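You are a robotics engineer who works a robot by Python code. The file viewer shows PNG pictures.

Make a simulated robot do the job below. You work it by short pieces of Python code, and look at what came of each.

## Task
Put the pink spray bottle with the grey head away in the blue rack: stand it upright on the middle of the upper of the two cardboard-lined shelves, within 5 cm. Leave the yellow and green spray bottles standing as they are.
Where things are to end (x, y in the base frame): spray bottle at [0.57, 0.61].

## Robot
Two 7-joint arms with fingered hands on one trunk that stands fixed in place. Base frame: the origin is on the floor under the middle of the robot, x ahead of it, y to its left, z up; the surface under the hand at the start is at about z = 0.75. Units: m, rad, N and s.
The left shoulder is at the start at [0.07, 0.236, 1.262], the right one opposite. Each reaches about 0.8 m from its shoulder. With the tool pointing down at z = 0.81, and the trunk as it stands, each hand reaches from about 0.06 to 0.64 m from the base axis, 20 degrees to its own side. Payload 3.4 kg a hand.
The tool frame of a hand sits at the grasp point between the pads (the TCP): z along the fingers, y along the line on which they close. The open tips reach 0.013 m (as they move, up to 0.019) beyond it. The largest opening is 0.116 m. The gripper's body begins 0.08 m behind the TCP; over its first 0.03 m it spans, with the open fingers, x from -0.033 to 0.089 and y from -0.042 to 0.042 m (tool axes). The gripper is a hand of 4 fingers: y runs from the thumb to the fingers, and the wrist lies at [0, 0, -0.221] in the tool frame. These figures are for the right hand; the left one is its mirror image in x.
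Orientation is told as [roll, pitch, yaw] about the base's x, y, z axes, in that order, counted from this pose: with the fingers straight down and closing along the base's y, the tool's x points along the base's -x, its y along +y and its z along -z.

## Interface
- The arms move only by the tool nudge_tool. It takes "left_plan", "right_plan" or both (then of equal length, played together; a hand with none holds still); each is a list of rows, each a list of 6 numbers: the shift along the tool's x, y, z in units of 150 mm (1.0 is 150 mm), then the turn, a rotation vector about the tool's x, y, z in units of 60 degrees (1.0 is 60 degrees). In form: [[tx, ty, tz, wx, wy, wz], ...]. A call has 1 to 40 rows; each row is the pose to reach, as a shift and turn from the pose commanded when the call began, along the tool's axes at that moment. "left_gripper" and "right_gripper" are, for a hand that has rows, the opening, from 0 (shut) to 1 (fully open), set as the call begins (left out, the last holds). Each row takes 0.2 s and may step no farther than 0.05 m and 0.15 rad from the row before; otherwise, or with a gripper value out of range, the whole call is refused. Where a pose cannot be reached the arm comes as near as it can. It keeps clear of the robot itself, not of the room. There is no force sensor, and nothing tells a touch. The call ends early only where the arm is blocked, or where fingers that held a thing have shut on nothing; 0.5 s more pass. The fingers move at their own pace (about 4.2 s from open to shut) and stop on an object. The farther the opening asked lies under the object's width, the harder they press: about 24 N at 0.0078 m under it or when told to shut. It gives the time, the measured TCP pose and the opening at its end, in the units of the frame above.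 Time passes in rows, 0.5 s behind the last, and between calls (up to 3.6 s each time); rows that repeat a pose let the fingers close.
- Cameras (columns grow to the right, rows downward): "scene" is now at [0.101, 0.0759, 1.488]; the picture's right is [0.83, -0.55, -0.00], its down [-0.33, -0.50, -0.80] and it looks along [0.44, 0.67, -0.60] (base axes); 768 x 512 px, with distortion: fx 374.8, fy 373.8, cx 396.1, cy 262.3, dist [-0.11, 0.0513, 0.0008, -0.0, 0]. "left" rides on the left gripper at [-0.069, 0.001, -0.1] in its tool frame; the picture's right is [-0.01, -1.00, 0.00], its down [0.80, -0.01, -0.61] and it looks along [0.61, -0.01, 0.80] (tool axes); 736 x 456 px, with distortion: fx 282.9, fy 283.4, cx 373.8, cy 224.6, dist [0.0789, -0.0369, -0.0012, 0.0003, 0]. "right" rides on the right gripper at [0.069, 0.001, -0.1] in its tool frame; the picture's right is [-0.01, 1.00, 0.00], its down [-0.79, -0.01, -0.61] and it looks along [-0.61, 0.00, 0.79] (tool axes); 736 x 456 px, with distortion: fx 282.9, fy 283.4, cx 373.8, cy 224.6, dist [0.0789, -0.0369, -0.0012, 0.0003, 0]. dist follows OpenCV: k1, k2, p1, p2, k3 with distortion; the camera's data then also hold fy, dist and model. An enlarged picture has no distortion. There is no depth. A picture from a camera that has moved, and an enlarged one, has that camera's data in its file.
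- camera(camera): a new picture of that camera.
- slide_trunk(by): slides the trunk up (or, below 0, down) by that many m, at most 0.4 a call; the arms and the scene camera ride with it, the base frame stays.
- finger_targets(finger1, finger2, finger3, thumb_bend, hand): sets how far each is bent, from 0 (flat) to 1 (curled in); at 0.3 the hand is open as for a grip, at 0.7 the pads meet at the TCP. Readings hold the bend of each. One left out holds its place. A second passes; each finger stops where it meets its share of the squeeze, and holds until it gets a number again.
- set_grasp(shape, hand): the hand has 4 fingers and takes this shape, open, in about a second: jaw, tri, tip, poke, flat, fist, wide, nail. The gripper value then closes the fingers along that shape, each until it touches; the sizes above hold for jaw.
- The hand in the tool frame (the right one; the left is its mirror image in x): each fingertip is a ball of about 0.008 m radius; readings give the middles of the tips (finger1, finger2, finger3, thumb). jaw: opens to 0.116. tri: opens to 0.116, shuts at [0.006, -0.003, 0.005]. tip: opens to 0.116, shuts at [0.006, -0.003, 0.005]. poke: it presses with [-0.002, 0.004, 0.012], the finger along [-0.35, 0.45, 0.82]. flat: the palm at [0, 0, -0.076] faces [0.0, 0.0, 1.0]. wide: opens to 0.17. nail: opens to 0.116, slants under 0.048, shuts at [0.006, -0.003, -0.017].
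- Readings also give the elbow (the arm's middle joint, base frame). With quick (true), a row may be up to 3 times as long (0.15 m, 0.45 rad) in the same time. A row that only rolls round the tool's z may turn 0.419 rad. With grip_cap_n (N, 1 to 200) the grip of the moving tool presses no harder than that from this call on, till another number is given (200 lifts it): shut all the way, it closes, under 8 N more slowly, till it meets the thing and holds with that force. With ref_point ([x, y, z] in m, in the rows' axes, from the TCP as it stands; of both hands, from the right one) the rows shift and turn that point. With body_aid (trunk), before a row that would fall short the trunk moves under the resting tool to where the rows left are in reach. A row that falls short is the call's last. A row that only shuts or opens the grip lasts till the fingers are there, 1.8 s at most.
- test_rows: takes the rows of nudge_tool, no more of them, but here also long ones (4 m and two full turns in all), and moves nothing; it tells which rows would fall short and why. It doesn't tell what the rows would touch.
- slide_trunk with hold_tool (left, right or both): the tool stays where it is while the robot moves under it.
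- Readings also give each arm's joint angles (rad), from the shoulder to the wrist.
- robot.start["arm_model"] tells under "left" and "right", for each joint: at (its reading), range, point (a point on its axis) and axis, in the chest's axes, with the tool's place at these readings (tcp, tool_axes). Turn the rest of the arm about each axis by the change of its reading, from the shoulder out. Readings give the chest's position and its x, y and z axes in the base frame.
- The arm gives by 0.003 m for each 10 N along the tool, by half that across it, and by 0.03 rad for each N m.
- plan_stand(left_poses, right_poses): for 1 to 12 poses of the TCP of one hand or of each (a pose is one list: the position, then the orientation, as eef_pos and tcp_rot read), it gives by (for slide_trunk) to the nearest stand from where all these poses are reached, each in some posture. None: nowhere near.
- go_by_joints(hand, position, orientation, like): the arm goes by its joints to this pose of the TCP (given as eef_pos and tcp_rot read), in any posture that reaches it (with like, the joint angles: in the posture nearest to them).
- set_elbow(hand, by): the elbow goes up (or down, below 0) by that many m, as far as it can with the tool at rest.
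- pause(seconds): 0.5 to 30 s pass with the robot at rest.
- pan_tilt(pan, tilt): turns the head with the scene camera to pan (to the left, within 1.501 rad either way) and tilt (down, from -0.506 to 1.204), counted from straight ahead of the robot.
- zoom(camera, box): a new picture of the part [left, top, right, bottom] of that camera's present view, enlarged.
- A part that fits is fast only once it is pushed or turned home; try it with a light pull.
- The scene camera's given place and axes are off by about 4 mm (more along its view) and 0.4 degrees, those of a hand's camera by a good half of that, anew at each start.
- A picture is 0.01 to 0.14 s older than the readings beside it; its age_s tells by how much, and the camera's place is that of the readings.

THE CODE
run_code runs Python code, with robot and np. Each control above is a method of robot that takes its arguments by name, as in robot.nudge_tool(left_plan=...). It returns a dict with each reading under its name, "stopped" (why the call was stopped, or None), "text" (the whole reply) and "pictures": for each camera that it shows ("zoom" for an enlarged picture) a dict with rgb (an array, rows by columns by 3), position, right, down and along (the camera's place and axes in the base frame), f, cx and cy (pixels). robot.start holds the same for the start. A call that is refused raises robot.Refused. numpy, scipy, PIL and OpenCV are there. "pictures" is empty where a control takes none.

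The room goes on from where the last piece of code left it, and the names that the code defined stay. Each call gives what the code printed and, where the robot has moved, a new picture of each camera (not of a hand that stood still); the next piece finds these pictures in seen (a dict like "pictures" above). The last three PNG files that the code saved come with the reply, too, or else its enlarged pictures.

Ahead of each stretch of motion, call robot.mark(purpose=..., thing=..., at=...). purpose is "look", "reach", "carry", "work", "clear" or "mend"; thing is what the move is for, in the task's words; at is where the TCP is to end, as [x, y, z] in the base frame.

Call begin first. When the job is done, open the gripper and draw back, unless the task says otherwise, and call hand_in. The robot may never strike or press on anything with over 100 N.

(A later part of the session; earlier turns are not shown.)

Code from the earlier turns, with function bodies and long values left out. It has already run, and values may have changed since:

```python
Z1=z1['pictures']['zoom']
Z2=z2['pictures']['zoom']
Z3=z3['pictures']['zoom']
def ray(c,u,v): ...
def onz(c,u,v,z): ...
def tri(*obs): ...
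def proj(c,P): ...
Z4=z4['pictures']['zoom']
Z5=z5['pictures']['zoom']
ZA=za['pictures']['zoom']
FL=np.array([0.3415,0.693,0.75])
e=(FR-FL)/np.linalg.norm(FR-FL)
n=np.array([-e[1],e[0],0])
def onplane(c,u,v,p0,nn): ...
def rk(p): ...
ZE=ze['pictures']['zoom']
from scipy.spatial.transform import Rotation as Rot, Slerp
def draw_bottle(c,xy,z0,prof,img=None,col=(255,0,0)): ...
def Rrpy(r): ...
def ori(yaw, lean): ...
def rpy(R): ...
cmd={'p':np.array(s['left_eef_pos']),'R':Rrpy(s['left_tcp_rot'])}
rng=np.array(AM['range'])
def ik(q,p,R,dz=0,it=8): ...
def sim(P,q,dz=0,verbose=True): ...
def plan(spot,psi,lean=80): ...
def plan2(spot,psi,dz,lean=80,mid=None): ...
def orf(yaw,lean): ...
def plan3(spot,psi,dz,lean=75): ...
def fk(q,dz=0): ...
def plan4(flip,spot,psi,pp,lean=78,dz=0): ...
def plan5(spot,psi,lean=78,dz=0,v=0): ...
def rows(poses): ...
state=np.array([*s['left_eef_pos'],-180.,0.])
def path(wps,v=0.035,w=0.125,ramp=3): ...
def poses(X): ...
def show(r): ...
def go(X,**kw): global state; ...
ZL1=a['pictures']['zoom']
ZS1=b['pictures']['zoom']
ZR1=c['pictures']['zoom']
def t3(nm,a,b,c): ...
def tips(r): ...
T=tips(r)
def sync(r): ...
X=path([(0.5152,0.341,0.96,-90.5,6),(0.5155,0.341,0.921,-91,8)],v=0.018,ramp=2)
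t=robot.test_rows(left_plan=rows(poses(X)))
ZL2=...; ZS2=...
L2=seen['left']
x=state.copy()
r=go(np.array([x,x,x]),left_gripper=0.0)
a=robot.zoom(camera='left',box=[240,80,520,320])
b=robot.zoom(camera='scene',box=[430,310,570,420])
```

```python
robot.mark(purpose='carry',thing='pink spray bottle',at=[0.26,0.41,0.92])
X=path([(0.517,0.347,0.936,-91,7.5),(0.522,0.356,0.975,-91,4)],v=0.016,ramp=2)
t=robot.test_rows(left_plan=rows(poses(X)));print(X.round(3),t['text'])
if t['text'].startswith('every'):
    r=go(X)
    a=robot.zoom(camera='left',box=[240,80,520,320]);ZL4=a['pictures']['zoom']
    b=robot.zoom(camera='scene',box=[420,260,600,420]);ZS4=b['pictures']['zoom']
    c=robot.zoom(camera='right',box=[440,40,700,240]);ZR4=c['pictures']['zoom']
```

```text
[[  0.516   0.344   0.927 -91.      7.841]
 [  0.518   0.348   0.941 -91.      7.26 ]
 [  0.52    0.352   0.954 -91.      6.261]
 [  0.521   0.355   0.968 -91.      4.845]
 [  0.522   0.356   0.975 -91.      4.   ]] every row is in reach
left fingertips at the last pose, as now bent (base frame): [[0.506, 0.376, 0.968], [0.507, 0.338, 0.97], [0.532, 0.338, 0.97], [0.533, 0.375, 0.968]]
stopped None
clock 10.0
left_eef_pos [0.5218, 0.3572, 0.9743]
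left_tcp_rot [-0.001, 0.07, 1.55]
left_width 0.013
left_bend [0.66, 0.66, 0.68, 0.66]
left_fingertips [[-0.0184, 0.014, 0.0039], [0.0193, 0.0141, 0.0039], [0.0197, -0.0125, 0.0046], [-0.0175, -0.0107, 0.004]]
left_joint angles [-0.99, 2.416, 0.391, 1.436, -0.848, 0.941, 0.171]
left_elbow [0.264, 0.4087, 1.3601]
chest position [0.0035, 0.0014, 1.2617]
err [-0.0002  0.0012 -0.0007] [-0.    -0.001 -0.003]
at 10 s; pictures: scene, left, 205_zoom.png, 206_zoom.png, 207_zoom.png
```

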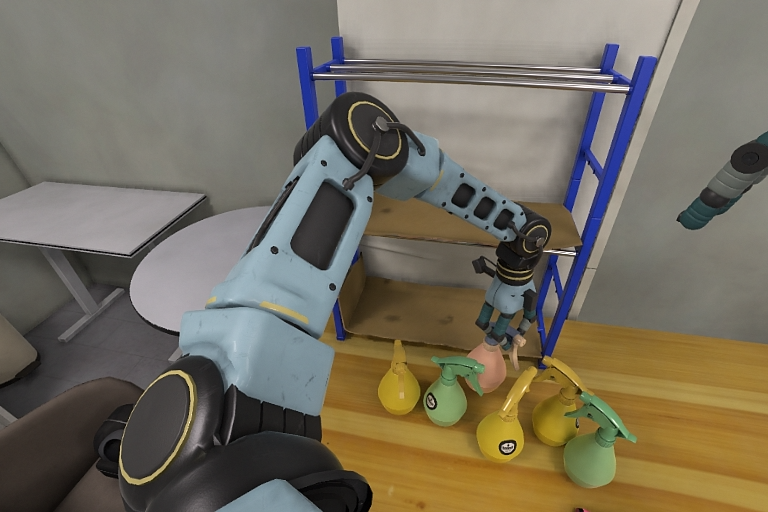

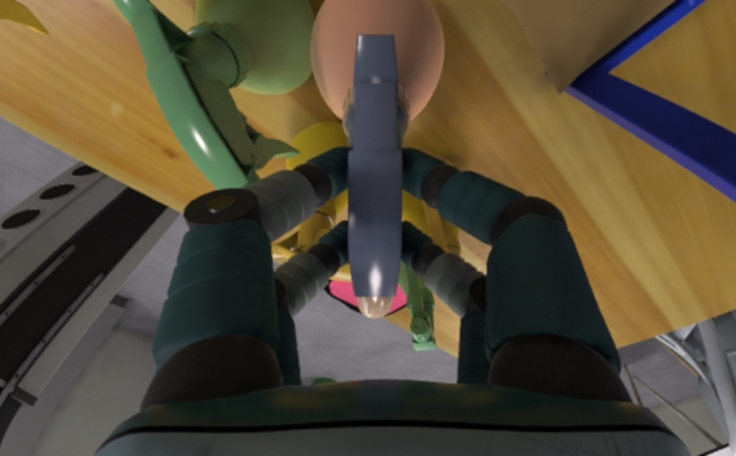

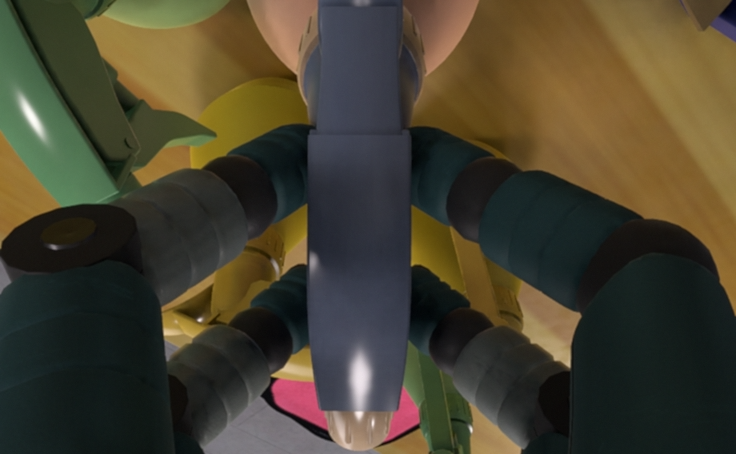

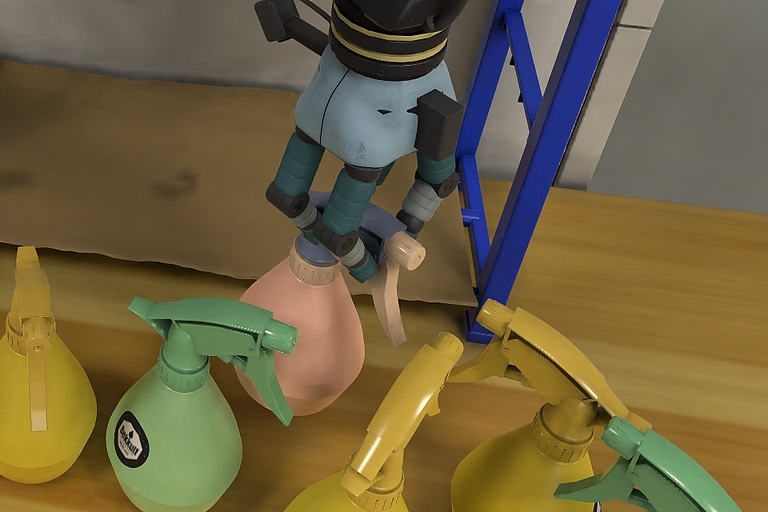

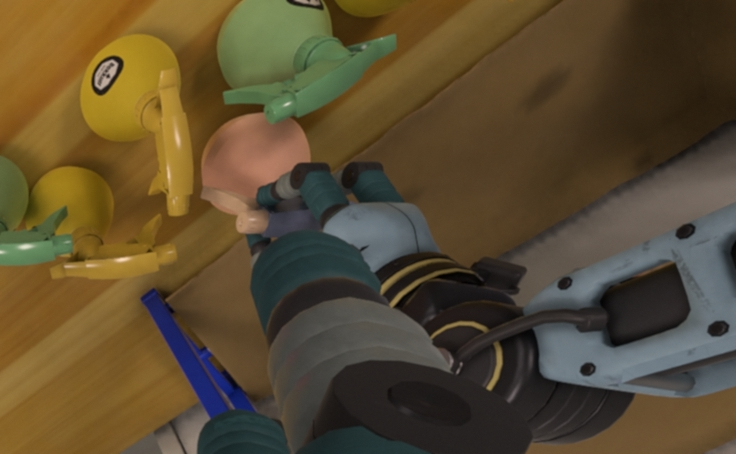

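```python
L4=seen['left'];r4=r
from scipy.optimize import least_squares
Bp={'f-':(0.5062,0.3087,0.9438),'f+':(0.5239,0.3090,0.9440),'t-':(0.5116,0.3962,0.9063),'t+':(0.5223,0.3963,0.9066),'s+':(0.5255,0.365,0.9201),'noz':(0.515,0.292,0.9398)}
C0=np.array([0.5155,0.36,0.913])
def fitpose(obs,x0):
    def f(x):
        R=Rot.from_rotvec(x[3:]).as_matrix()
        return np.concatenate([(proj(c,R@(np.array(Bp[k])-C0)+x[:3])[0]-(u,v))*w for k,c,u,v,w in obs])
    o=least_squares(f,x0);return o.x[:3].round(4),np.degrees(o.x[3:]).round(1),o.fun.round(1)
print(fitpose([('f-',ZL2,319,425,.5),('f+',ZL2,396,425,.5),('s+',ZL2,406,162,.5),('t-',L2,357,54,1),('t+',L2,392,54,1),('noz',ZS2,483,273,.3),('f-',ZS2,437,248,.3),('f+',ZS2,467,227,.3)],np.r_[C0,0,0,0]))
print(fitpose([('f-',ZL4,319,410,.5),('f+',ZL4,399,411,.5),('s+',ZL4,410,133,.5),('t-',L4,358,35,1),('t+',L4,394,35,1),('noz',ZS4,417,257,.3),('f-',ZS4,383,240,.3),('f+',ZS4,407,224,.3)],np.r_[C0+[0.006,0.015,0.055],0,0,0]))
a=robot.zoom(camera='left',box=[240,80,520,320]);print(a['text'])
b=robot.zoom(camera='scene',box=[455,320,545,400]);ZS5=b['pictures']['zoom']
```

```text
(array([0.5149, 0.3612, 0.9148]), array([ 1.6, -0.9,  1.1]), array([ 0.7, -0.2,  0.2, -0.1,  0.6,  0.3, -0.2,  0.9, -0.1, -0.2, -1.7,
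       -0.1, -1.6,  0. , -1.8, -0.2]))
(array([0.5219, 0.3818, 0.9682]), array([ 3.5, -1.4,  1. ]), array([ 0.6,  0.1, -0.3, -0.2,  0.1,  0.4,  0.3,  0.7, -0.3, -0.6, -1.1,
       -0.1, -0.4, -0.2, -1.3,  0.2]))
1.92 times; it has an f, cx and cy of its own
at 10 s; pictures: 209_zoom.png, 210_zoom.png
```

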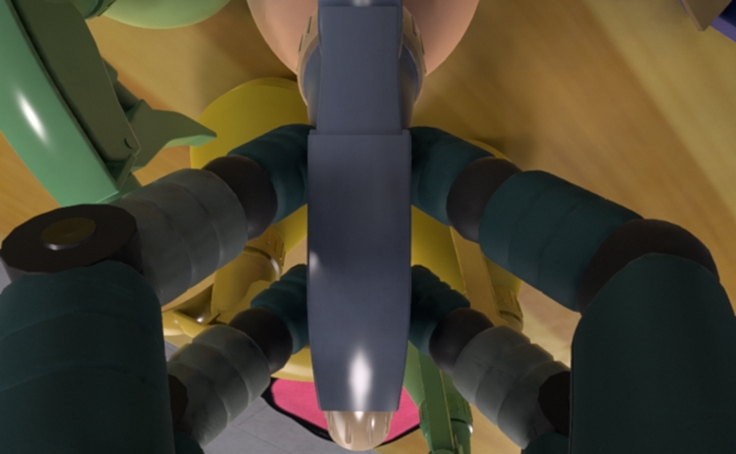

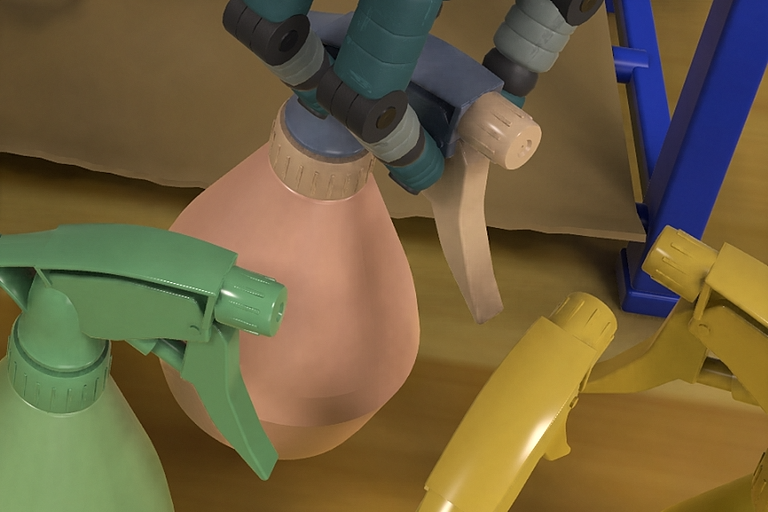

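```python
print('yel0 end',tri((Z1,110,214),(ZE,343,62)))
def rest(sp,psi):
    return [(*sp,0.921,psi,6),(*sp,0.91,psi,40),(sp[0]-0.012,sp[1]+0.015,0.875,psi,78),(sp[0]+0.02,sp[1]+0.03,1.1,psi+5,78),(0.39,0.52,1.25,-20,78),(0.48,0.54,1.25,10,78),(0.575,0.603,1.24,30,78)]
sp=(0.255,0.405);psi=-50
W=[(0.524,0.357,1.10,-91,3),(0.49,0.355,1.162,-88,4),(0.35,0.38,1.165,-68,5),(0.268,0.402,1.09,-53,6),(*sp,0.94,psi,6)]
X=path(W,v=0.03)
print(len(X));print(X.round(3))
t=robot.test_rows(left_plan=rows(poses(list(X)+[np.array(x) for x in rest(sp,psi)])));print(t['text'])
if t['text'].startswith('every'):
    r=go(X)
    a=robot.zoom(camera='left',box=[240,20,520,330]);ZL6=a['pictures']['zoom']
```

```text
yel0 end (array([0.331 , 0.4071, 0.8647]), array([0.0023, 0.0023]))
23
[[  0.522   0.356   0.985 -91.      3.813]
 [  0.523   0.357   1.004 -91.      3.506]
 [  0.524   0.357   1.033 -91.      3.201]
 [  0.524   0.357   1.062 -91.      3.048]
 [  0.524   0.357   1.091 -91.      3.002]
 [  0.52    0.357   1.12  -90.699   3.14 ]
 [  0.508   0.356   1.146 -89.657   3.558]
 [  0.485   0.355   1.162 -87.519   4.066]
 [  0.456   0.358   1.164 -83.925   4.334]
 [  0.428   0.363   1.164 -79.925   4.511]
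 [  0.399   0.369   1.165 -75.717   4.667]
 [  0.371   0.375   1.165 -71.338   4.836]
 [  0.342   0.382   1.164 -66.738   5.076]
 [  0.317   0.388   1.153 -62.233   5.384]
 [  0.295   0.394   1.134 -58.243   5.672]
 [  0.277   0.399   1.112 -54.876   5.906]
 [  0.267   0.402   1.085 -52.773   6.   ]
 [  0.262   0.403   1.056 -51.704   6.   ]
 [  0.259   0.404   1.027 -50.927   6.   ]
 [  0.257   0.405   0.998 -50.4     6.   ]
 [  0.255   0.405   0.969 -50.098   6.   ]
 [  0.255   0.405   0.95  -50.011   6.   ]
 [  0.255   0.405   0.94  -50.      6.   ]]
every row is in reach
left fingertips at the last pose, as now bent (base frame): [[0.58, 0.592, 1.219], [0.587, 0.596, 1.256], [0.574, 0.618, 1.256], [0.567, 0.613, 1.22]]
stopped None
clock 15.0
left_eef_pos [0.2537, 0.4066, 0.937]
left_tcp_rot [0.003, 0.105, 2.266]
left_width 0.0131
left_bend [0.66, 0.66, 0.68, 0.66]
left_fingertips [[-0.0184, 0.014, 0.0039], [0.0193, 0.0141, 0.0039], [0.0197, -0.0125, 0.0046], [-0.0175, -0.0107, 0.004]]
left_joint angles [0.483, 2.098, -1.18, 2.368, -1.593, 0.717, 1.061]
left_elbow [0.0275, 0.486, 1.3678]
chest position [0.0018, 0.0027, 1.2633]
err [-0.0013  0.0016 -0.003 ] [-0.002  0.002 -0.003]
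at 15 s; pictures: scene, left, 213_zoom.png
```

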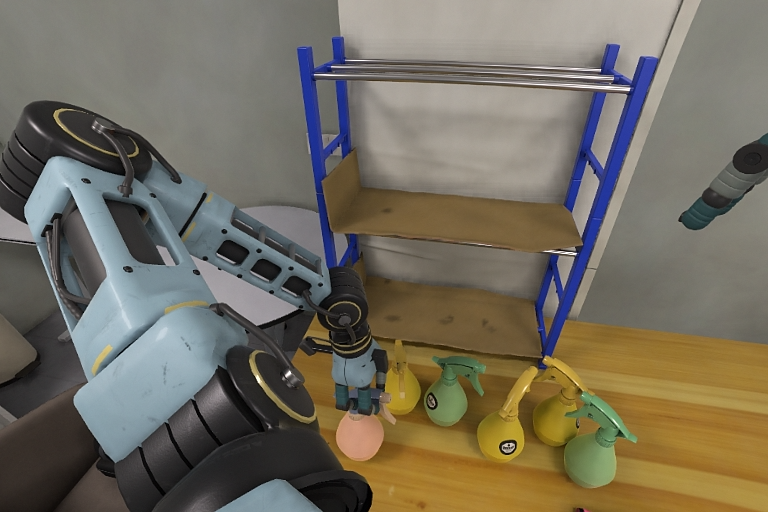

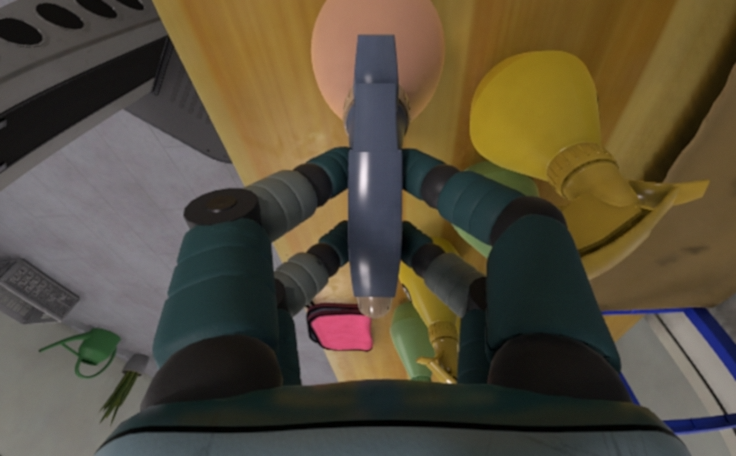

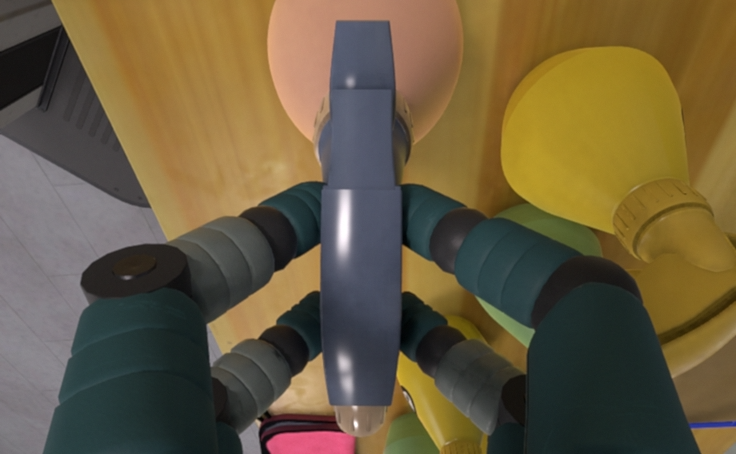

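```python
sync(r)
x0=state.copy()
X=np.array([[x0[0],x0[1],z,-50,6.1] for z in (0.930,0.9245,0.9208)])
r=go(X)
print({k:v for k,v in r['pictures'].items()}.keys())
a=robot.zoom(camera='left',box=[240,20,520,330]);ZL7=a['pictures']['zoom']
b=robot.zoom(camera='scene',box=[300,365,430,470]);ZS7=b['pictures']['zoom']
```

```text
stopped None
clock 16.0
left_eef_pos [0.2536, 0.4056, 0.9212]
left_tcp_rot [0.001, 0.105, 2.266]
left_width 0.0129
left_bend [0.66, 0.66, 0.68, 0.66]
left_fingertips [[-0.0184, 0.014, 0.0039], [0.0193, 0.0141, 0.0039], [0.0197, -0.0125, 0.0046], [-0.0175, -0.0107, 0.004]]
left_joint angles [0.457, 2.051, -1.194, 2.349, -1.66, 0.696, 1.107]
left_elbow [0.0344, 0.4914, 1.361]
chest position [0.0018, 0.0026, 1.2633]
err [-0.0001 -0.001   0.0004] [ 0.     0.002 -0.003]
dict_keys([])
at 16 s; pictures: scene, left, 216_zoom.png, 217_zoom.png
```

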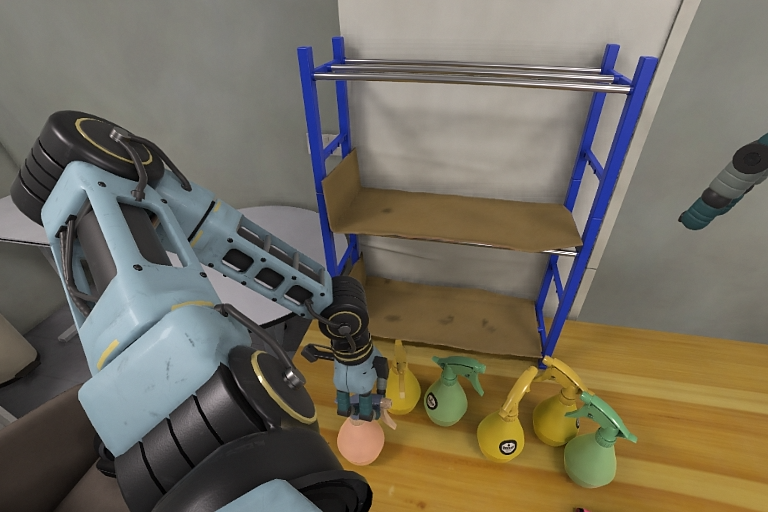

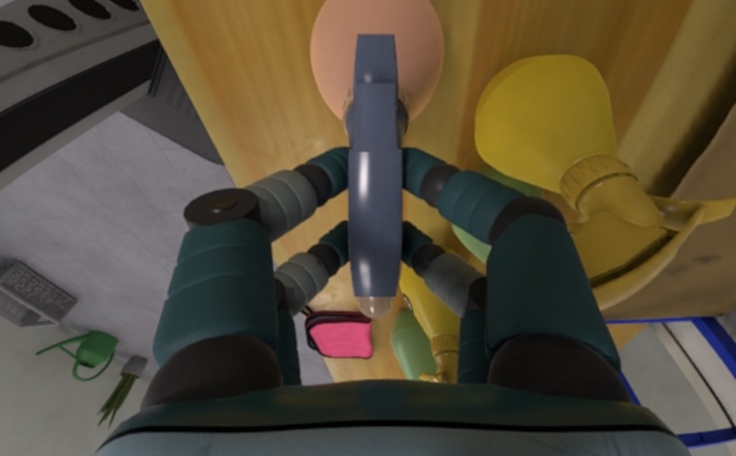

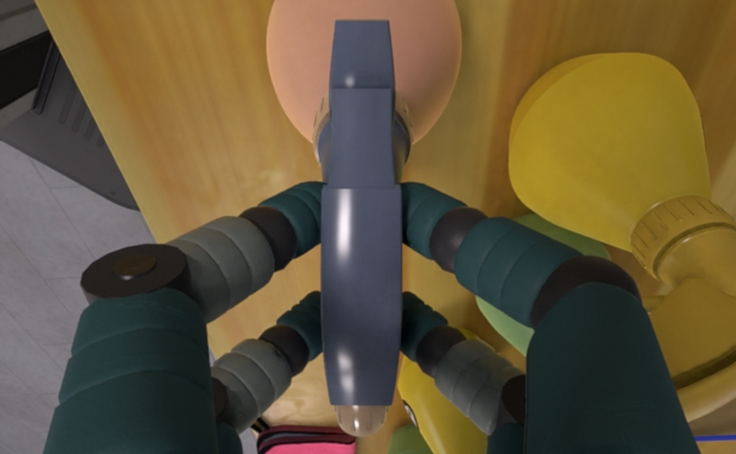

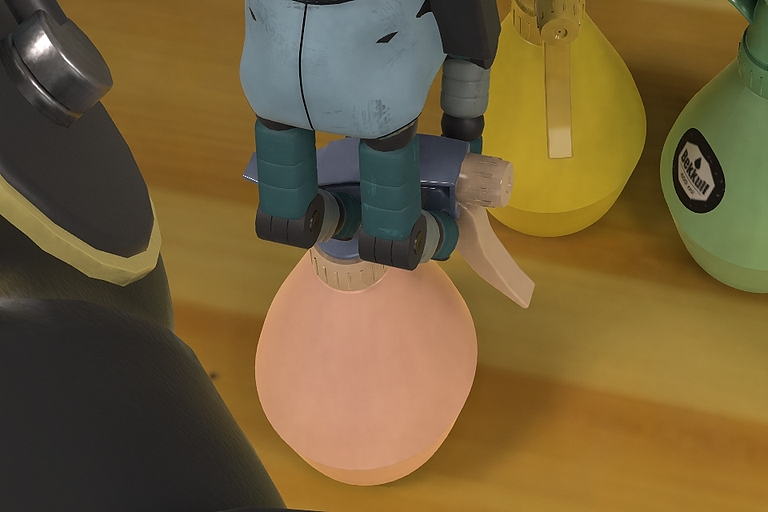

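```python
L7=seen['left'];r7=r
obs=[(Z4,1,[(286,195),(295,220),(325,234),(360,231),(381,215)]),(Z4,0,[(284,235),(300,257),(335,268),(365,258),(377,240)]),(Z5,0,[(338,295),(350,263),(385,240),(420,240),(440,258)]),(Z5,1,[(362,295),(378,268),(410,255),(440,265),(453,285)])]
def f(x): return [np.linalg.norm(onz(c,u,v,x[2+k])[:2]-x[:2])-x[4] for c,k,P in obs for u,v in P]
o=least_squares(f,[0.515,0.358,0.86,0.875,0.015]);print('collar (S+R frame)',o.x.round(4),np.abs(o.fun).max())
fp=fitpose([('f-',ZL7,331,405,.5),('f+',ZL7,391,405,.5),('s+',ZL7,399,187,.5),('t-',ZL7,336,20,.5),('t+',ZL7,389,20,.5),('noz',ZS7,511,181,.2),('t-',ZS7,243,176,.2)],np.r_[0.238,0.424,0.914,0,0,0.7]);print(fp)
h=np.array([np.cos(np.radians(-50)),np.sin(np.radians(-50))])
nk=fp[0][:2]
g=nk+h*0.0
W=[(*(nk+h*0.012),0.909,-50,40),(*g,0.887,-50,78)]
X=path(W,v=0.02,w=0.12)
X=np.vstack([[state]*4,X]);print(X.round(3))
t=robot.test_rows(left_plan=rows(poses(list(X)+[np.array(x) for x in rest(sp,psi)[3:]])));print(t['text'])
```

```text
collar (S+R frame) [0.5163 0.3555 0.8678 0.8837 0.0168] 0.0022564674320662854
(array([0.2391, 0.4229, 0.9147]), array([-0.1,  0.1, 41.5]), array([-0.6, -0.5, -0.1, -0.8,  0.4, -0.3,  0.5,  1.1, -0.8,  0.5, -2. ,
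       -2. , -2.1, -2.1]))
[[  0.254   0.407   0.921 -50.      6.1  ]
 [  0.254   0.407   0.921 -50.      6.1  ]
 [  0.254   0.407   0.921 -50.      6.1  ]
 [  0.254   0.407   0.921 -50.      6.1  ]
 [  0.253   0.407   0.92  -50.      8.279]
 [  0.252   0.408   0.919 -50.     12.636]
 [  0.251   0.409   0.917 -50.     19.173]
 [  0.25    0.411   0.915 -50.     25.709]
 [  0.248   0.412   0.912 -50.     32.245]
 [  0.247   0.413   0.91  -50.     38.782]
 [  0.246   0.415   0.907 -50.     45.318]
 [  0.244   0.416   0.903 -50.     51.855]
 [  0.243   0.418   0.9   -50.     58.391]
 [  0.242   0.42    0.896 -50.     64.927]
 [  0.24    0.421   0.891 -50.     71.464]
 [  0.24    0.422   0.889 -50.     75.821]
 [  0.239   0.423   0.887 -50.     78.   ]]
every row is in reach
left fingertips at the last pose, as now bent (base frame): [[0.582, 0.59, 1.222], [0.588, 0.595, 1.259], [0.576, 0.617, 1.259], [0.568, 0.611, 1.222]]
at 16 s; pictures: scene
```

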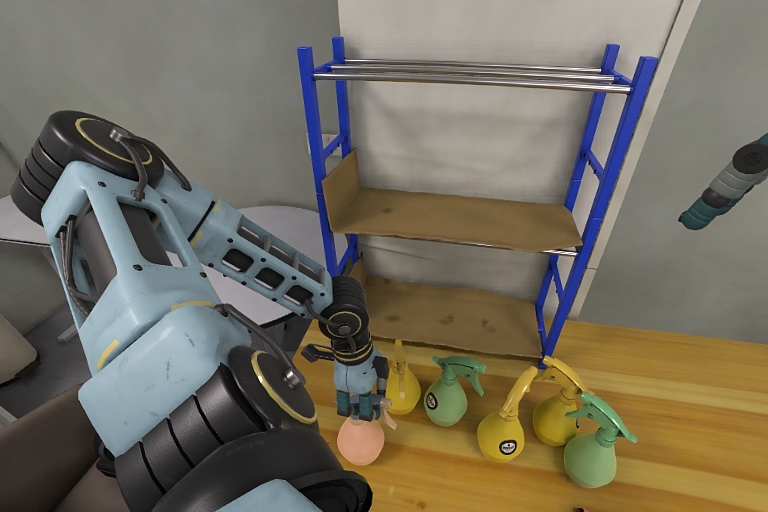

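```python
W=[(*(nk+h*0.012),0.909,-50,40),(*g,0.888,-50,78)]
X=np.vstack([[state]*4,path(W,v=0.02,w=0.12)])
robot.mark(purpose='reach',thing='pink spray bottle',at=[float(g[0]),float(g[1]),0.888])
r=go(X,left_gripper=0.52)
a=robot.zoom(camera='left',box=[200,20,550,330]);ZL8=a['pictures']['zoom']
b=robot.zoom(camera='scene',box=[290,375,420,475]);ZS8=b['pictures']['zoom']
print(tips(r).round(4))
```

```text
stopped None
clock 21.0
left_eef_pos [0.2409, 0.4241, 0.8882]
left_tcp_rot [-0.015, 1.36, 2.255]
left_width 0.0596
left_bend [0.49, 0.5, 0.49, 0.49]
left_fingertips [[-0.0192, 0.0384, 0.0046], [0.0188, 0.0376, 0.0043], [0.0195, -0.0382, 0.004], [-0.0187, -0.0375, 0.0056]]
left_joint angles [1.07, 1.541, -2.58, 1.391, 0.693, 1.445, -1.419]
left_elbow [0.0791, 0.5083, 1.2282]
chest position [0.0017, 0.003, 1.2636]
err [0.0018 0.0012 0.0002] [ 0.003 -0.002  0.001]
[[0.2119 0.3991 0.8683]
 [0.2173 0.3936 0.9056]
 [0.2752 0.4425 0.9066]
 [0.2707 0.4471 0.8689]]
at 21 s; pictures: scene, left, 222_zoom.png, 223_zoom.png
```

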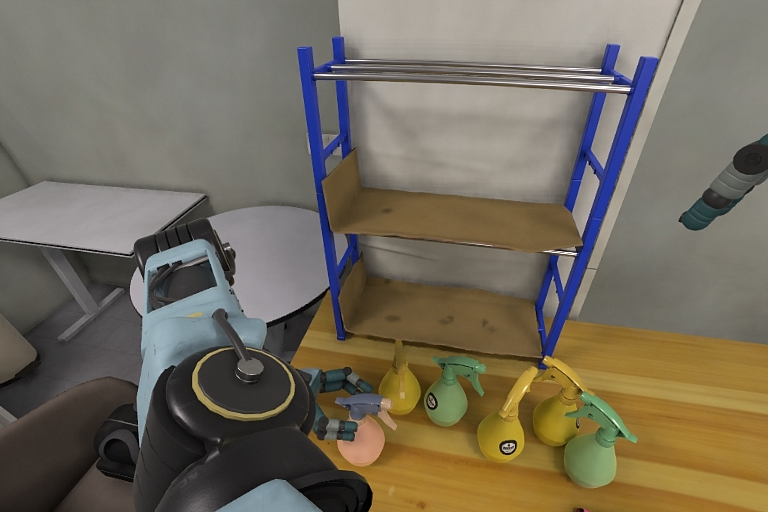

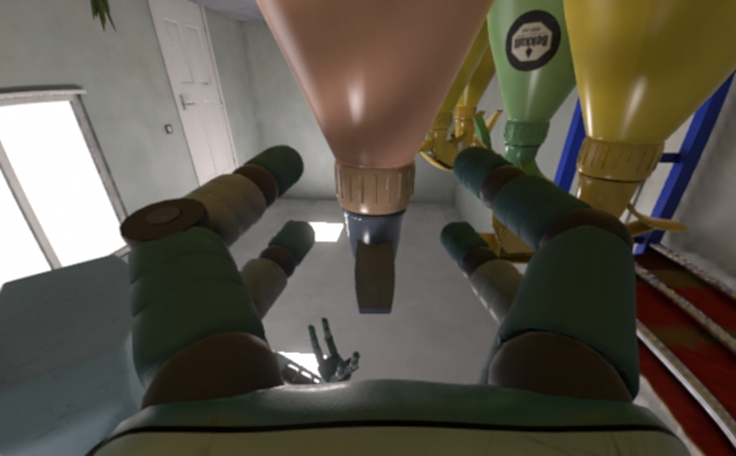

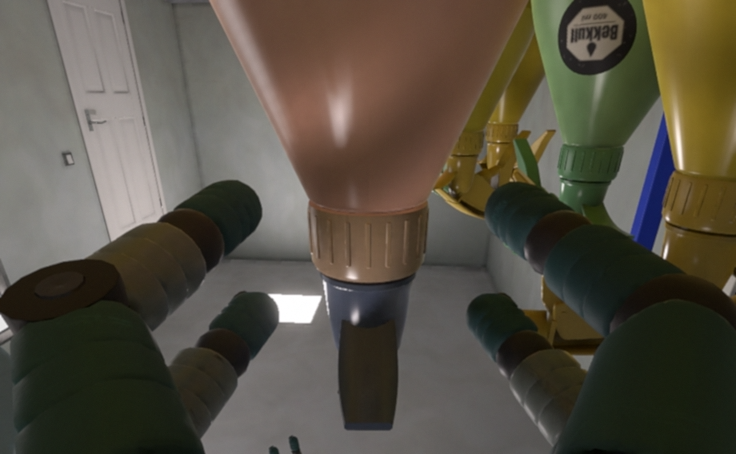

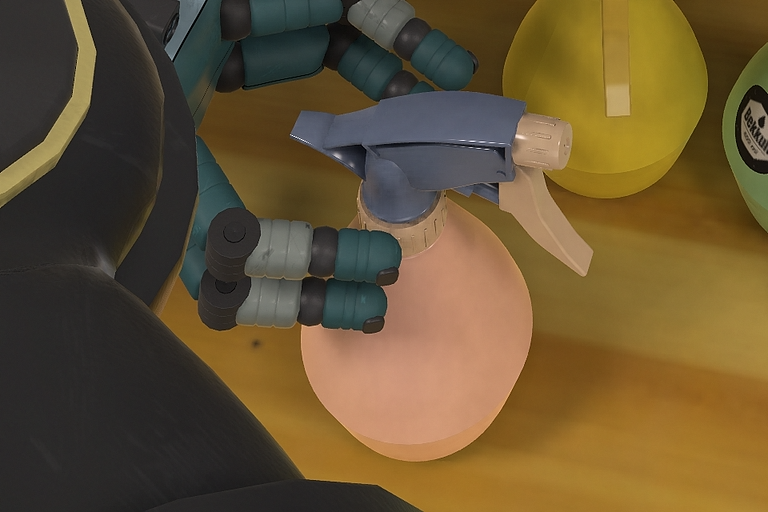

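```python
L8=seen['left'];S8=seen['scene'];r8=r
T=tips(r)
print(proj(ZL8,T).round(0).tolist(),proj(ZS8,T).round(0).tolist())
cc,er=tri((ZL8,368,232),(ZS8,402,207));print('collar',cc,er)
print('near low tip seen',tri((ZL8,232,209),(ZS8,365,303)),'near up',tri((ZL8,257,314),(ZS8,377,257)),'far up',tri((ZL8,489,315),(ZS8,452,66)))
mid=(T[0]+T[3])/2;lat=np.array([-h[1],h[0]])
print(mid,(cc-mid)[:2]@h,(cc-mid)[:2]@lat,cc[2]-mid[2])
a=robot.zoom(camera='scene',box=[310,140,470,260]);ZS9=a['pictures']['zoom']
b=robot.zoom(camera='right',box=[560,0,736,280]);ZR9=b['pictures']['zoom']
c=robot.zoom(camera='left',box=[600,100,736,456]);ZL9=c['pictures']['zoom']
```

```text
[[231.0, 204.0], [255.0, 315.0], [492.0, 319.0], [514.0, 206.0]] [[347.0, 291.0], [360.0, 239.0], [436.0, 52.0], [425.0, 108.0]]
collar [0.2436 0.4143 0.8768] [0.003 0.003]
near low tip seen (array([0.2151, 0.3903, 0.8716]), array([0.0007, 0.0007])) near up (array([0.2201, 0.3844, 0.909 ]), array([0.0022, 0.0022])) far up (array([0.2783, 0.4372, 0.9063]), array([0.0025, 0.0025]))
[0.24126041 0.42306728 0.86860106] 0.008219987037289385 -0.003843263947566883 0.008198943671793746
at 21 s; pictures: 225_zoom.png, 226_zoom.png, 227_zoom.png
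```

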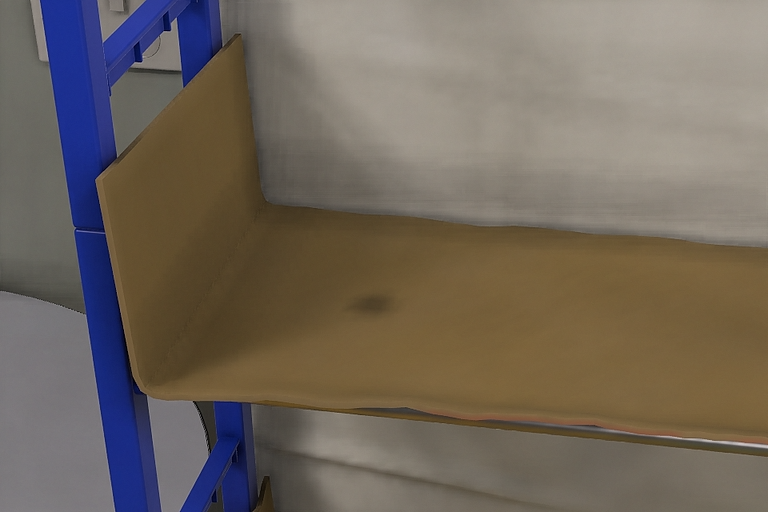

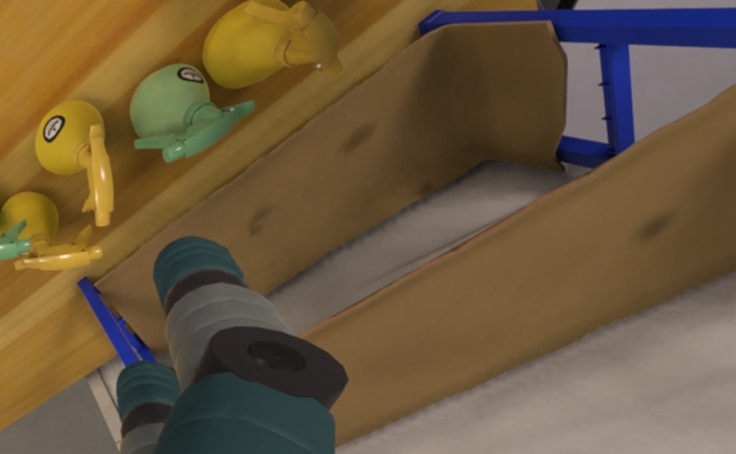

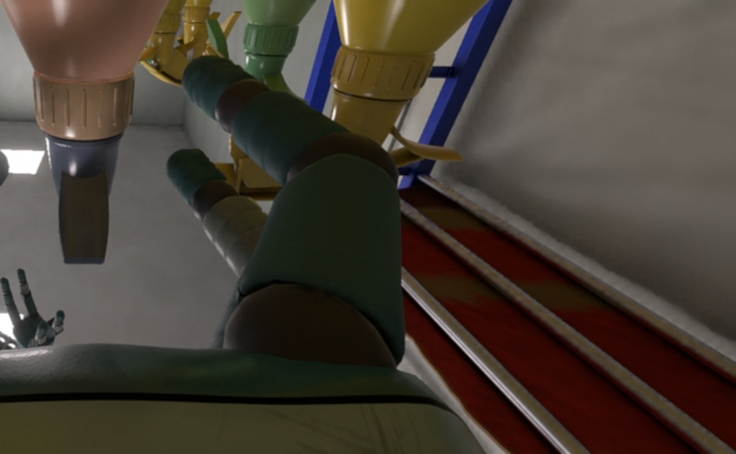

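```python
cc,er=tri((ZL8,368,232),(ZS8,402-17,207-14));print('collar',cc,er,ZL8['f'])
print((cc-mid)[:2]@h,(cc-mid)[:2]@lat,cc[2]-mid[2],'dia',120/ZL8['f']*((cc-ZL8['position'])@ZL8['along']))
h3=np.r_[h,0]
for nm,u,v,off in [('side low',309,203,0),('side top',311,260,0),('near low',368,215,-0.016),('near top',368,283,-0.0155),('tail',368,428,-0.037)]:
    print(nm,onplane(ZL8,u,v,np.r_[nk,0]+h3*off,h3).round(4))
p,er=tri((ZS9,372,304),(ZR9,656,228));print('stain upper',p,er,rk(p))
p,er=tri((Z3,331,424),(ZR9,356,138));print('stain lower',p,er,rk(p))
p,er=tri((Z3,385,431),(ZR9,262,218));print('stain lower2',p,er,rk(p))
p,er=tri((ZA,400,400),(ZL9,401,207));print('rod end?',p,er,rk(p))
for z in (1.07,1.08):
  print(z,[rk(onz(ZL9,u,v,z)) for u,v in [(405,274),(565,452),(405,208),(690,452),(425,180),(735,385)]])
```

```text
collar [0.2399 0.4213 0.8756] [0.0009 0.0009] 425.6
0.0004793617796163331 -0.002178115119301329 0.006998943671793767 dia 0.03308305263157897
side low [0.2275 0.4131 0.8678]
side top [0.2272 0.4129 0.8838]
near low [0.229  0.4353 0.8668]
near top [0.2294 0.435  0.884 ]
tail [0.2157 0.4515 0.9108]
stain upper [0.4812 0.6866 1.0919] [0.0023 0.0023] [0.104 0.094 1.092]
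stain lower [0.4104 0.4025 1.0589] [0.0194 0.0194] [ 0.253 -0.158  1.059]
stain lower2 [0.487  0.3818 1.0215] [0.0204 0.0204] [ 0.322 -0.119  1.022]
rod end? [0.7353 0.4285 1.0763] [0.0559 0.0559] [0.466 0.088 1.076]
1.07 [array([0.266, 0.005, 1.07 ]), array([ 0.134, -0.003,  1.07 ]), array([0.375, 0.079, 1.07 ]), array([0.14 , 0.065, 1.07 ]), array([0.446, 0.151, 1.07 ]), array([0.184, 0.145, 1.07 ])]
1.08 [array([0.278, 0.017, 1.08 ]), array([0.14 , 0.008, 1.08 ]), array([0.392, 0.093, 1.08 ]), array([0.146, 0.079, 1.08 ]), array([0.466, 0.169, 1.08 ]), array([0.192, 0.163, 1.08 ])]
at 21 s; pictures: none, as the robot has not moved
```

```python
sync(r)
x=state.copy();x[:2]+=-0.0018*lat+0.001*h;x[2]+=0.005
r=go(np.array([x,x,x,x]),left_gripper=0.0)
a=robot.zoom(camera='left',box=[200,20,550,330]);ZL10=a['pictures']['zoom']
b=robot.zoom(camera='scene',box=[290,375,420,475]);ZS10=b['pictures']['zoom']
print(tips(r).round(4));r10=r
```

```text
stopped None
clock 22.4
left_eef_pos [0.2385, 0.4191, 0.894]
left_tcp_rot [-0.011, 1.361, 2.256]
left_width 0.0265
left_bend [0.59, 0.62, 0.61, 0.61]
left_fingertips [[-0.0193, 0.0227, 0.0052], [0.0192, 0.0198, 0.005], [0.0193, -0.0212, 0.0039], [-0.019, -0.0218, 0.0052]]
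left_joint angles [1.089, 1.583, -2.56, 1.428, 0.649, 1.415, -1.403]
left_elbow [0.0695, 0.5124, 1.2361]
chest position [0.0016, 0.003, 1.2636]
err [-0.0017 -0.0031  0.0008] [ 0.002 -0.002 -0.002]
[[0.2218 0.4038 0.874 ]
 [0.229  0.3996 0.9117]
 [0.2598 0.4267 0.9121]
 [0.256  0.4322 0.8744]]
at 23 s; pictures: scene, left, 229_zoom.png, 230_zoom.png
```

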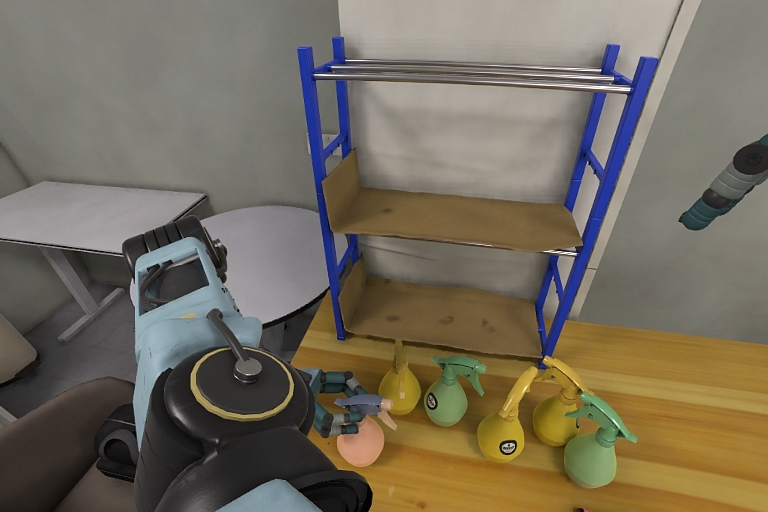

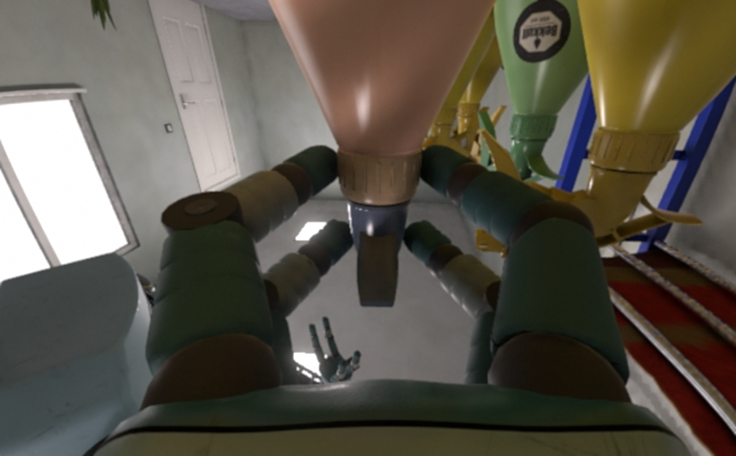

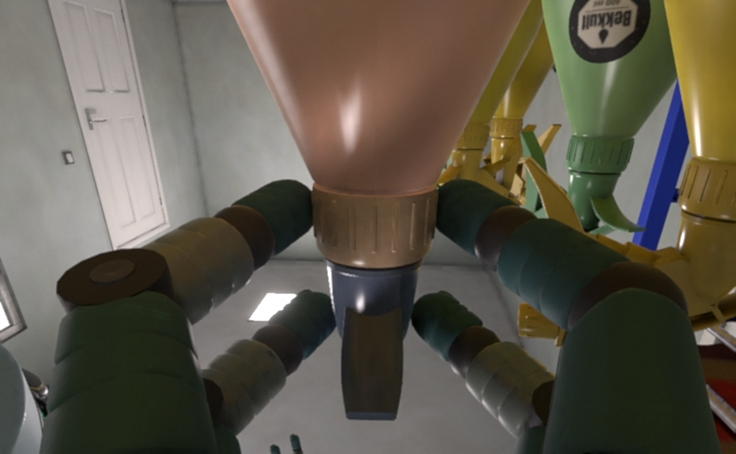

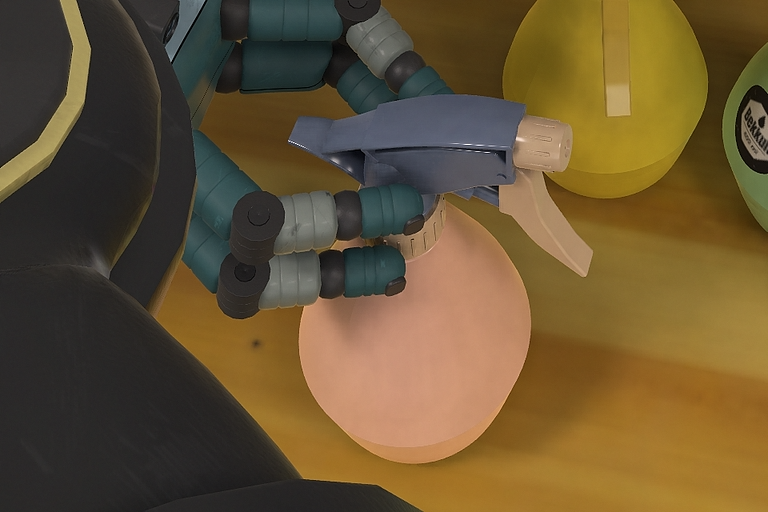

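```python
a=robot.zoom(camera='left',box=[200,20,550,330]);ZL11=a['pictures']['zoom'];print(a.keys())
b=robot.zoom(camera='scene',box=[290,375,420,475]);ZS11=b['pictures']['zoom']
T=tips(r10);print(proj(ZL11,T).round(0).tolist(),proj(ZS11,T).round(0).tolist())
def base(e_,n_): return (FL+e*e_+n*n_)[:2]
print(base(0.235,0.10),base(0.25,0.10))
W=[(0.243,0.425,0.99,-49,78),(0.275,0.455,1.13,-43,78),(0.37,0.515,1.26,-18,78),(0.43,0.53,1.268,2,78)]
X=path(W,v=0.03,w=0.11);print(X.round(3));print([rk(x[:3]) for x in X[-4:]])
fin=[np.array(x) for x in [(0.5,0.555,1.265,18,78),(0.578,0.6,1.26,30,78),(0.578,0.6,1.235,30,78),(0.47,0.54,1.245,30,78)]]
t=robot.test_rows(left_plan=rows(poses(list(X)+fin)));print(t['text'])
sim(poses([np.array(w) for w in W]+fin),np.clip(np.array(r10['left_joint angles']),rng[:,0],rng[:,1]))
```

```text
dict_keys(['stopped', 'text', '1.50 times; it has an f, cx and cy of its own', 'pictures'])
[[283.0, 206.0], [305.0, 317.0], [432.0, 320.0], [448.0, 209.0]] [[365.0, 257.0], [381.0, 198.0], [420.0, 95.0], [410.0, 148.0]]
[0.57904713 0.59921108] [0.58972816 0.58867944]
[[ 2.4000e-01  4.2200e-01  9.0300e-01 -4.9986e+01  7.8000e+01]
 [ 2.4000e-01  4.2200e-01  9.2200e-01 -4.9886e+01  7.8000e+01]
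 [ 2.4100e-01  4.2300e-01  9.5100e-01 -4.9586e+01  7.8000e+01]
 [ 2.4200e-01  4.2400e-01  9.7900e-01 -4.9169e+01  7.8000e+01]
 [ 2.4400e-01  4.2600e-01  1.0080e+00 -4.8645e+01  7.8000e+01]
 [ 2.4900e-01  4.3100e-01  1.0360e+00 -4.7854e+01  7.8000e+01]
 [ 2.5500e-01  4.3700e-01  1.0640e+00 -4.6803e+01  7.8000e+01]
 [ 2.6200e-01  4.4300e-01  1.0910e+00 -4.5496e+01  7.8000e+01]
 [ 2.7000e-01  4.5100e-01  1.1170e+00 -4.3905e+01  7.8000e+01]
 [ 2.8000e-01  4.5900e-01  1.1430e+00 -4.1901e+01  7.8000e+01]
 [ 2.9200e-01  4.6800e-01  1.1680e+00 -3.9207e+01  7.8000e+01]
 [ 3.0500e-01  4.7800e-01  1.1920e+00 -3.5954e+01  7.8000e+01]
 [ 3.1900e-01  4.8800e-01  1.2140e+00 -3.2158e+01  7.8000e+01]
 [ 3.3600e-01  4.9800e-01  1.2350e+00 -2.7691e+01  7.8000e+01]
 [ 3.5600e-01  5.0900e-01  1.2530e+00 -2.2188e+01  7.8000e+01]
 [ 3.7600e-01  5.1700e-01  1.2610e+00 -1.6141e+01  7.8000e+01]
 [ 3.9500e-01  5.2300e-01  1.2650e+00 -1.0094e+01  7.8000e+01]
 [ 4.1300e-01  5.2700e-01  1.2670e+00 -4.0470e+00  7.8000e+01]
 [ 4.2400e-01  5.2900e-01  1.2680e+00 -1.6000e-02  7.8000e+01]
 [ 4.3000e-01  5.3000e-01  1.2680e+00  2.0000e+00  7.8000e+01]]
[array([ 0.158, -0.084,  1.265]), array([ 0.167, -0.068,  1.267]), array([ 0.174, -0.059,  1.268]), array([ 0.177, -0.054,  1.268])]
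every row is in reach
left fingertips at the last pose, as now bent (base frame): [[0.48, 0.519, 1.226], [0.485, 0.527, 1.263], [0.465, 0.559, 1.264], [0.457, 0.558, 1.226]]
[0.243 0.425 0.99 ] [ 1.35  2.15 -2.27  1.74  0.05  1.24 -0.87] el [-0.06  0.48  1.27] m 0.3 3 0.0
[0.275 0.455 1.13 ] [ 1.16  2.39 -1.76  1.93  0.1   1.21 -0.5 ] el [-0.1   0.45  1.33] m 0.17 2 0.0
[0.37  0.515 1.26 ] [ 1.04  2.47 -1.3   2.01  0.29  0.73 -0.12] el [-0.09  0.43  1.37] m 0.1 2 0.0
[0.43  0.53  1.268] [ 1.    2.4  -1.15  2.17  0.39  0.14 -0.07] el [-0.08  0.44  1.37] m 0.17 2 0.0
[0.5   0.555 1.265] [ 0.85  2.12 -0.92  2.1   0.44 -0.39 -0.05] el [-0.01  0.48  1.35] m 0.41 4 0.0
[0.578 0.6   1.26 ] [ 0.62  1.66 -0.54  1.78  0.48 -0.74 -0.35] el [0.09 0.51 1.28] m 0.73 4 0.0
[0.578 0.6   1.235] [ 0.6   1.67 -0.6   1.79  0.39 -0.71 -0.23] el [0.09 0.51 1.28] m 0.72 4 0.0
[0.47  0.54  1.245] [ 0.78  2.16 -0.89  2.31  0.3  -0.76  0.2 ] el [-0.01  0.48  1.37] m 0.2 4 0.0
at 23 s; pictures: scene, 232_zoom.png, 233_zoom.png
```

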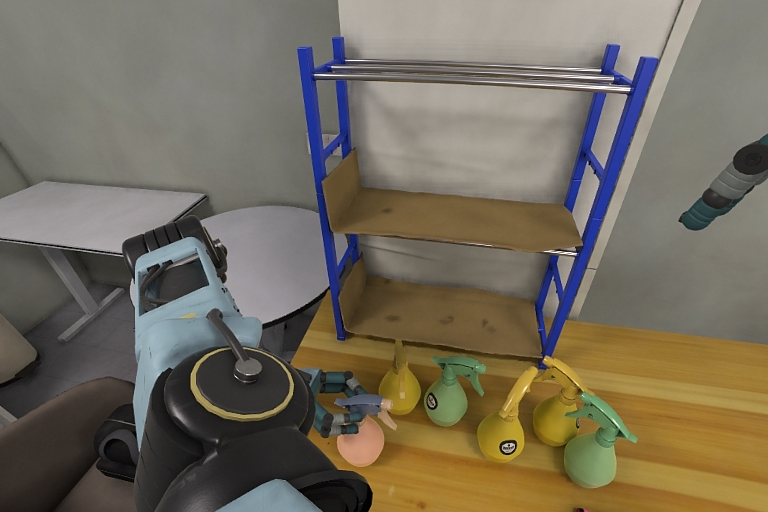

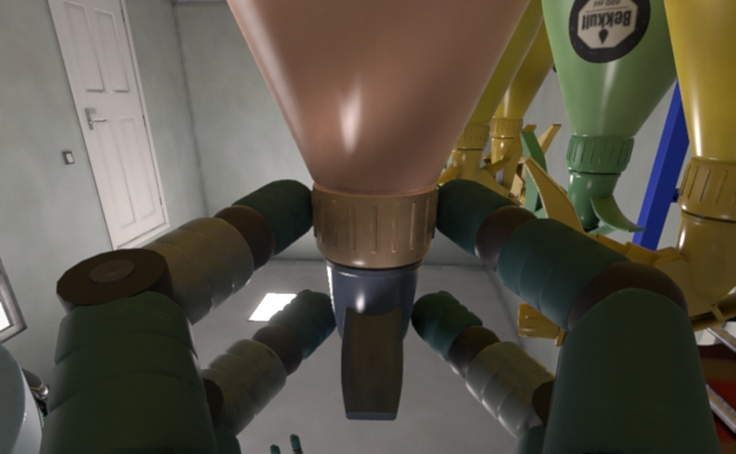

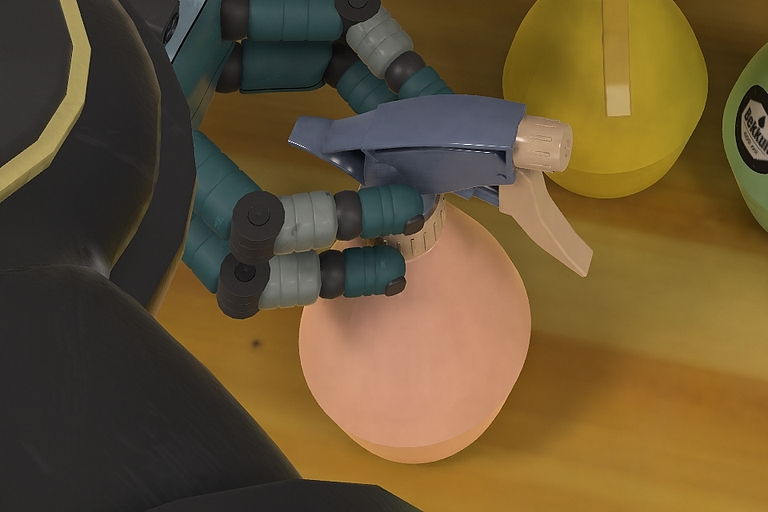

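```python
r=robot.finger_targets(finger1=0.63,finger2=0.70,finger3=0.70,thumb_bend=0.63,hand='left');show(r)
a=robot.zoom(camera='left',box=[200,20,550,330]);ZL12=a['pictures']['zoom']
b=robot.zoom(camera='scene',box=[290,375,420,475]);ZS12=b['pictures']['zoom']
print(tips(r).round(4));r12=r
```

```text
stopped None
clock 23.7
left_eef_pos [0.2391, 0.4199, 0.8945]
left_tcp_rot [-0.011, 1.365, 2.257]
left_width 0.0279
left_bend [0.57, 0.64, 0.67, 0.62]
left_fingertips [[-0.0184, 0.0264, 0.007], [0.0186, 0.0153, 0.0086], [0.0194, -0.0123, 0.0073], [-0.0189, -0.0172, 0.0035]]
left_joint angles [1.087, 1.58, -2.562, 1.426, 0.653, 1.421, -1.405]
left_elbow [0.0703, 0.5095, 1.2338]
chest position [0.0014, 0.0026, 1.2636]
[[0.2209 0.4006 0.875 ]
 [0.2352 0.4007 0.9109]
 [0.2556 0.4193 0.912 ]
 [0.252  0.4313 0.8753]]
at 24 s; pictures: scene, 237_zoom.png, 238_zoom.png
```

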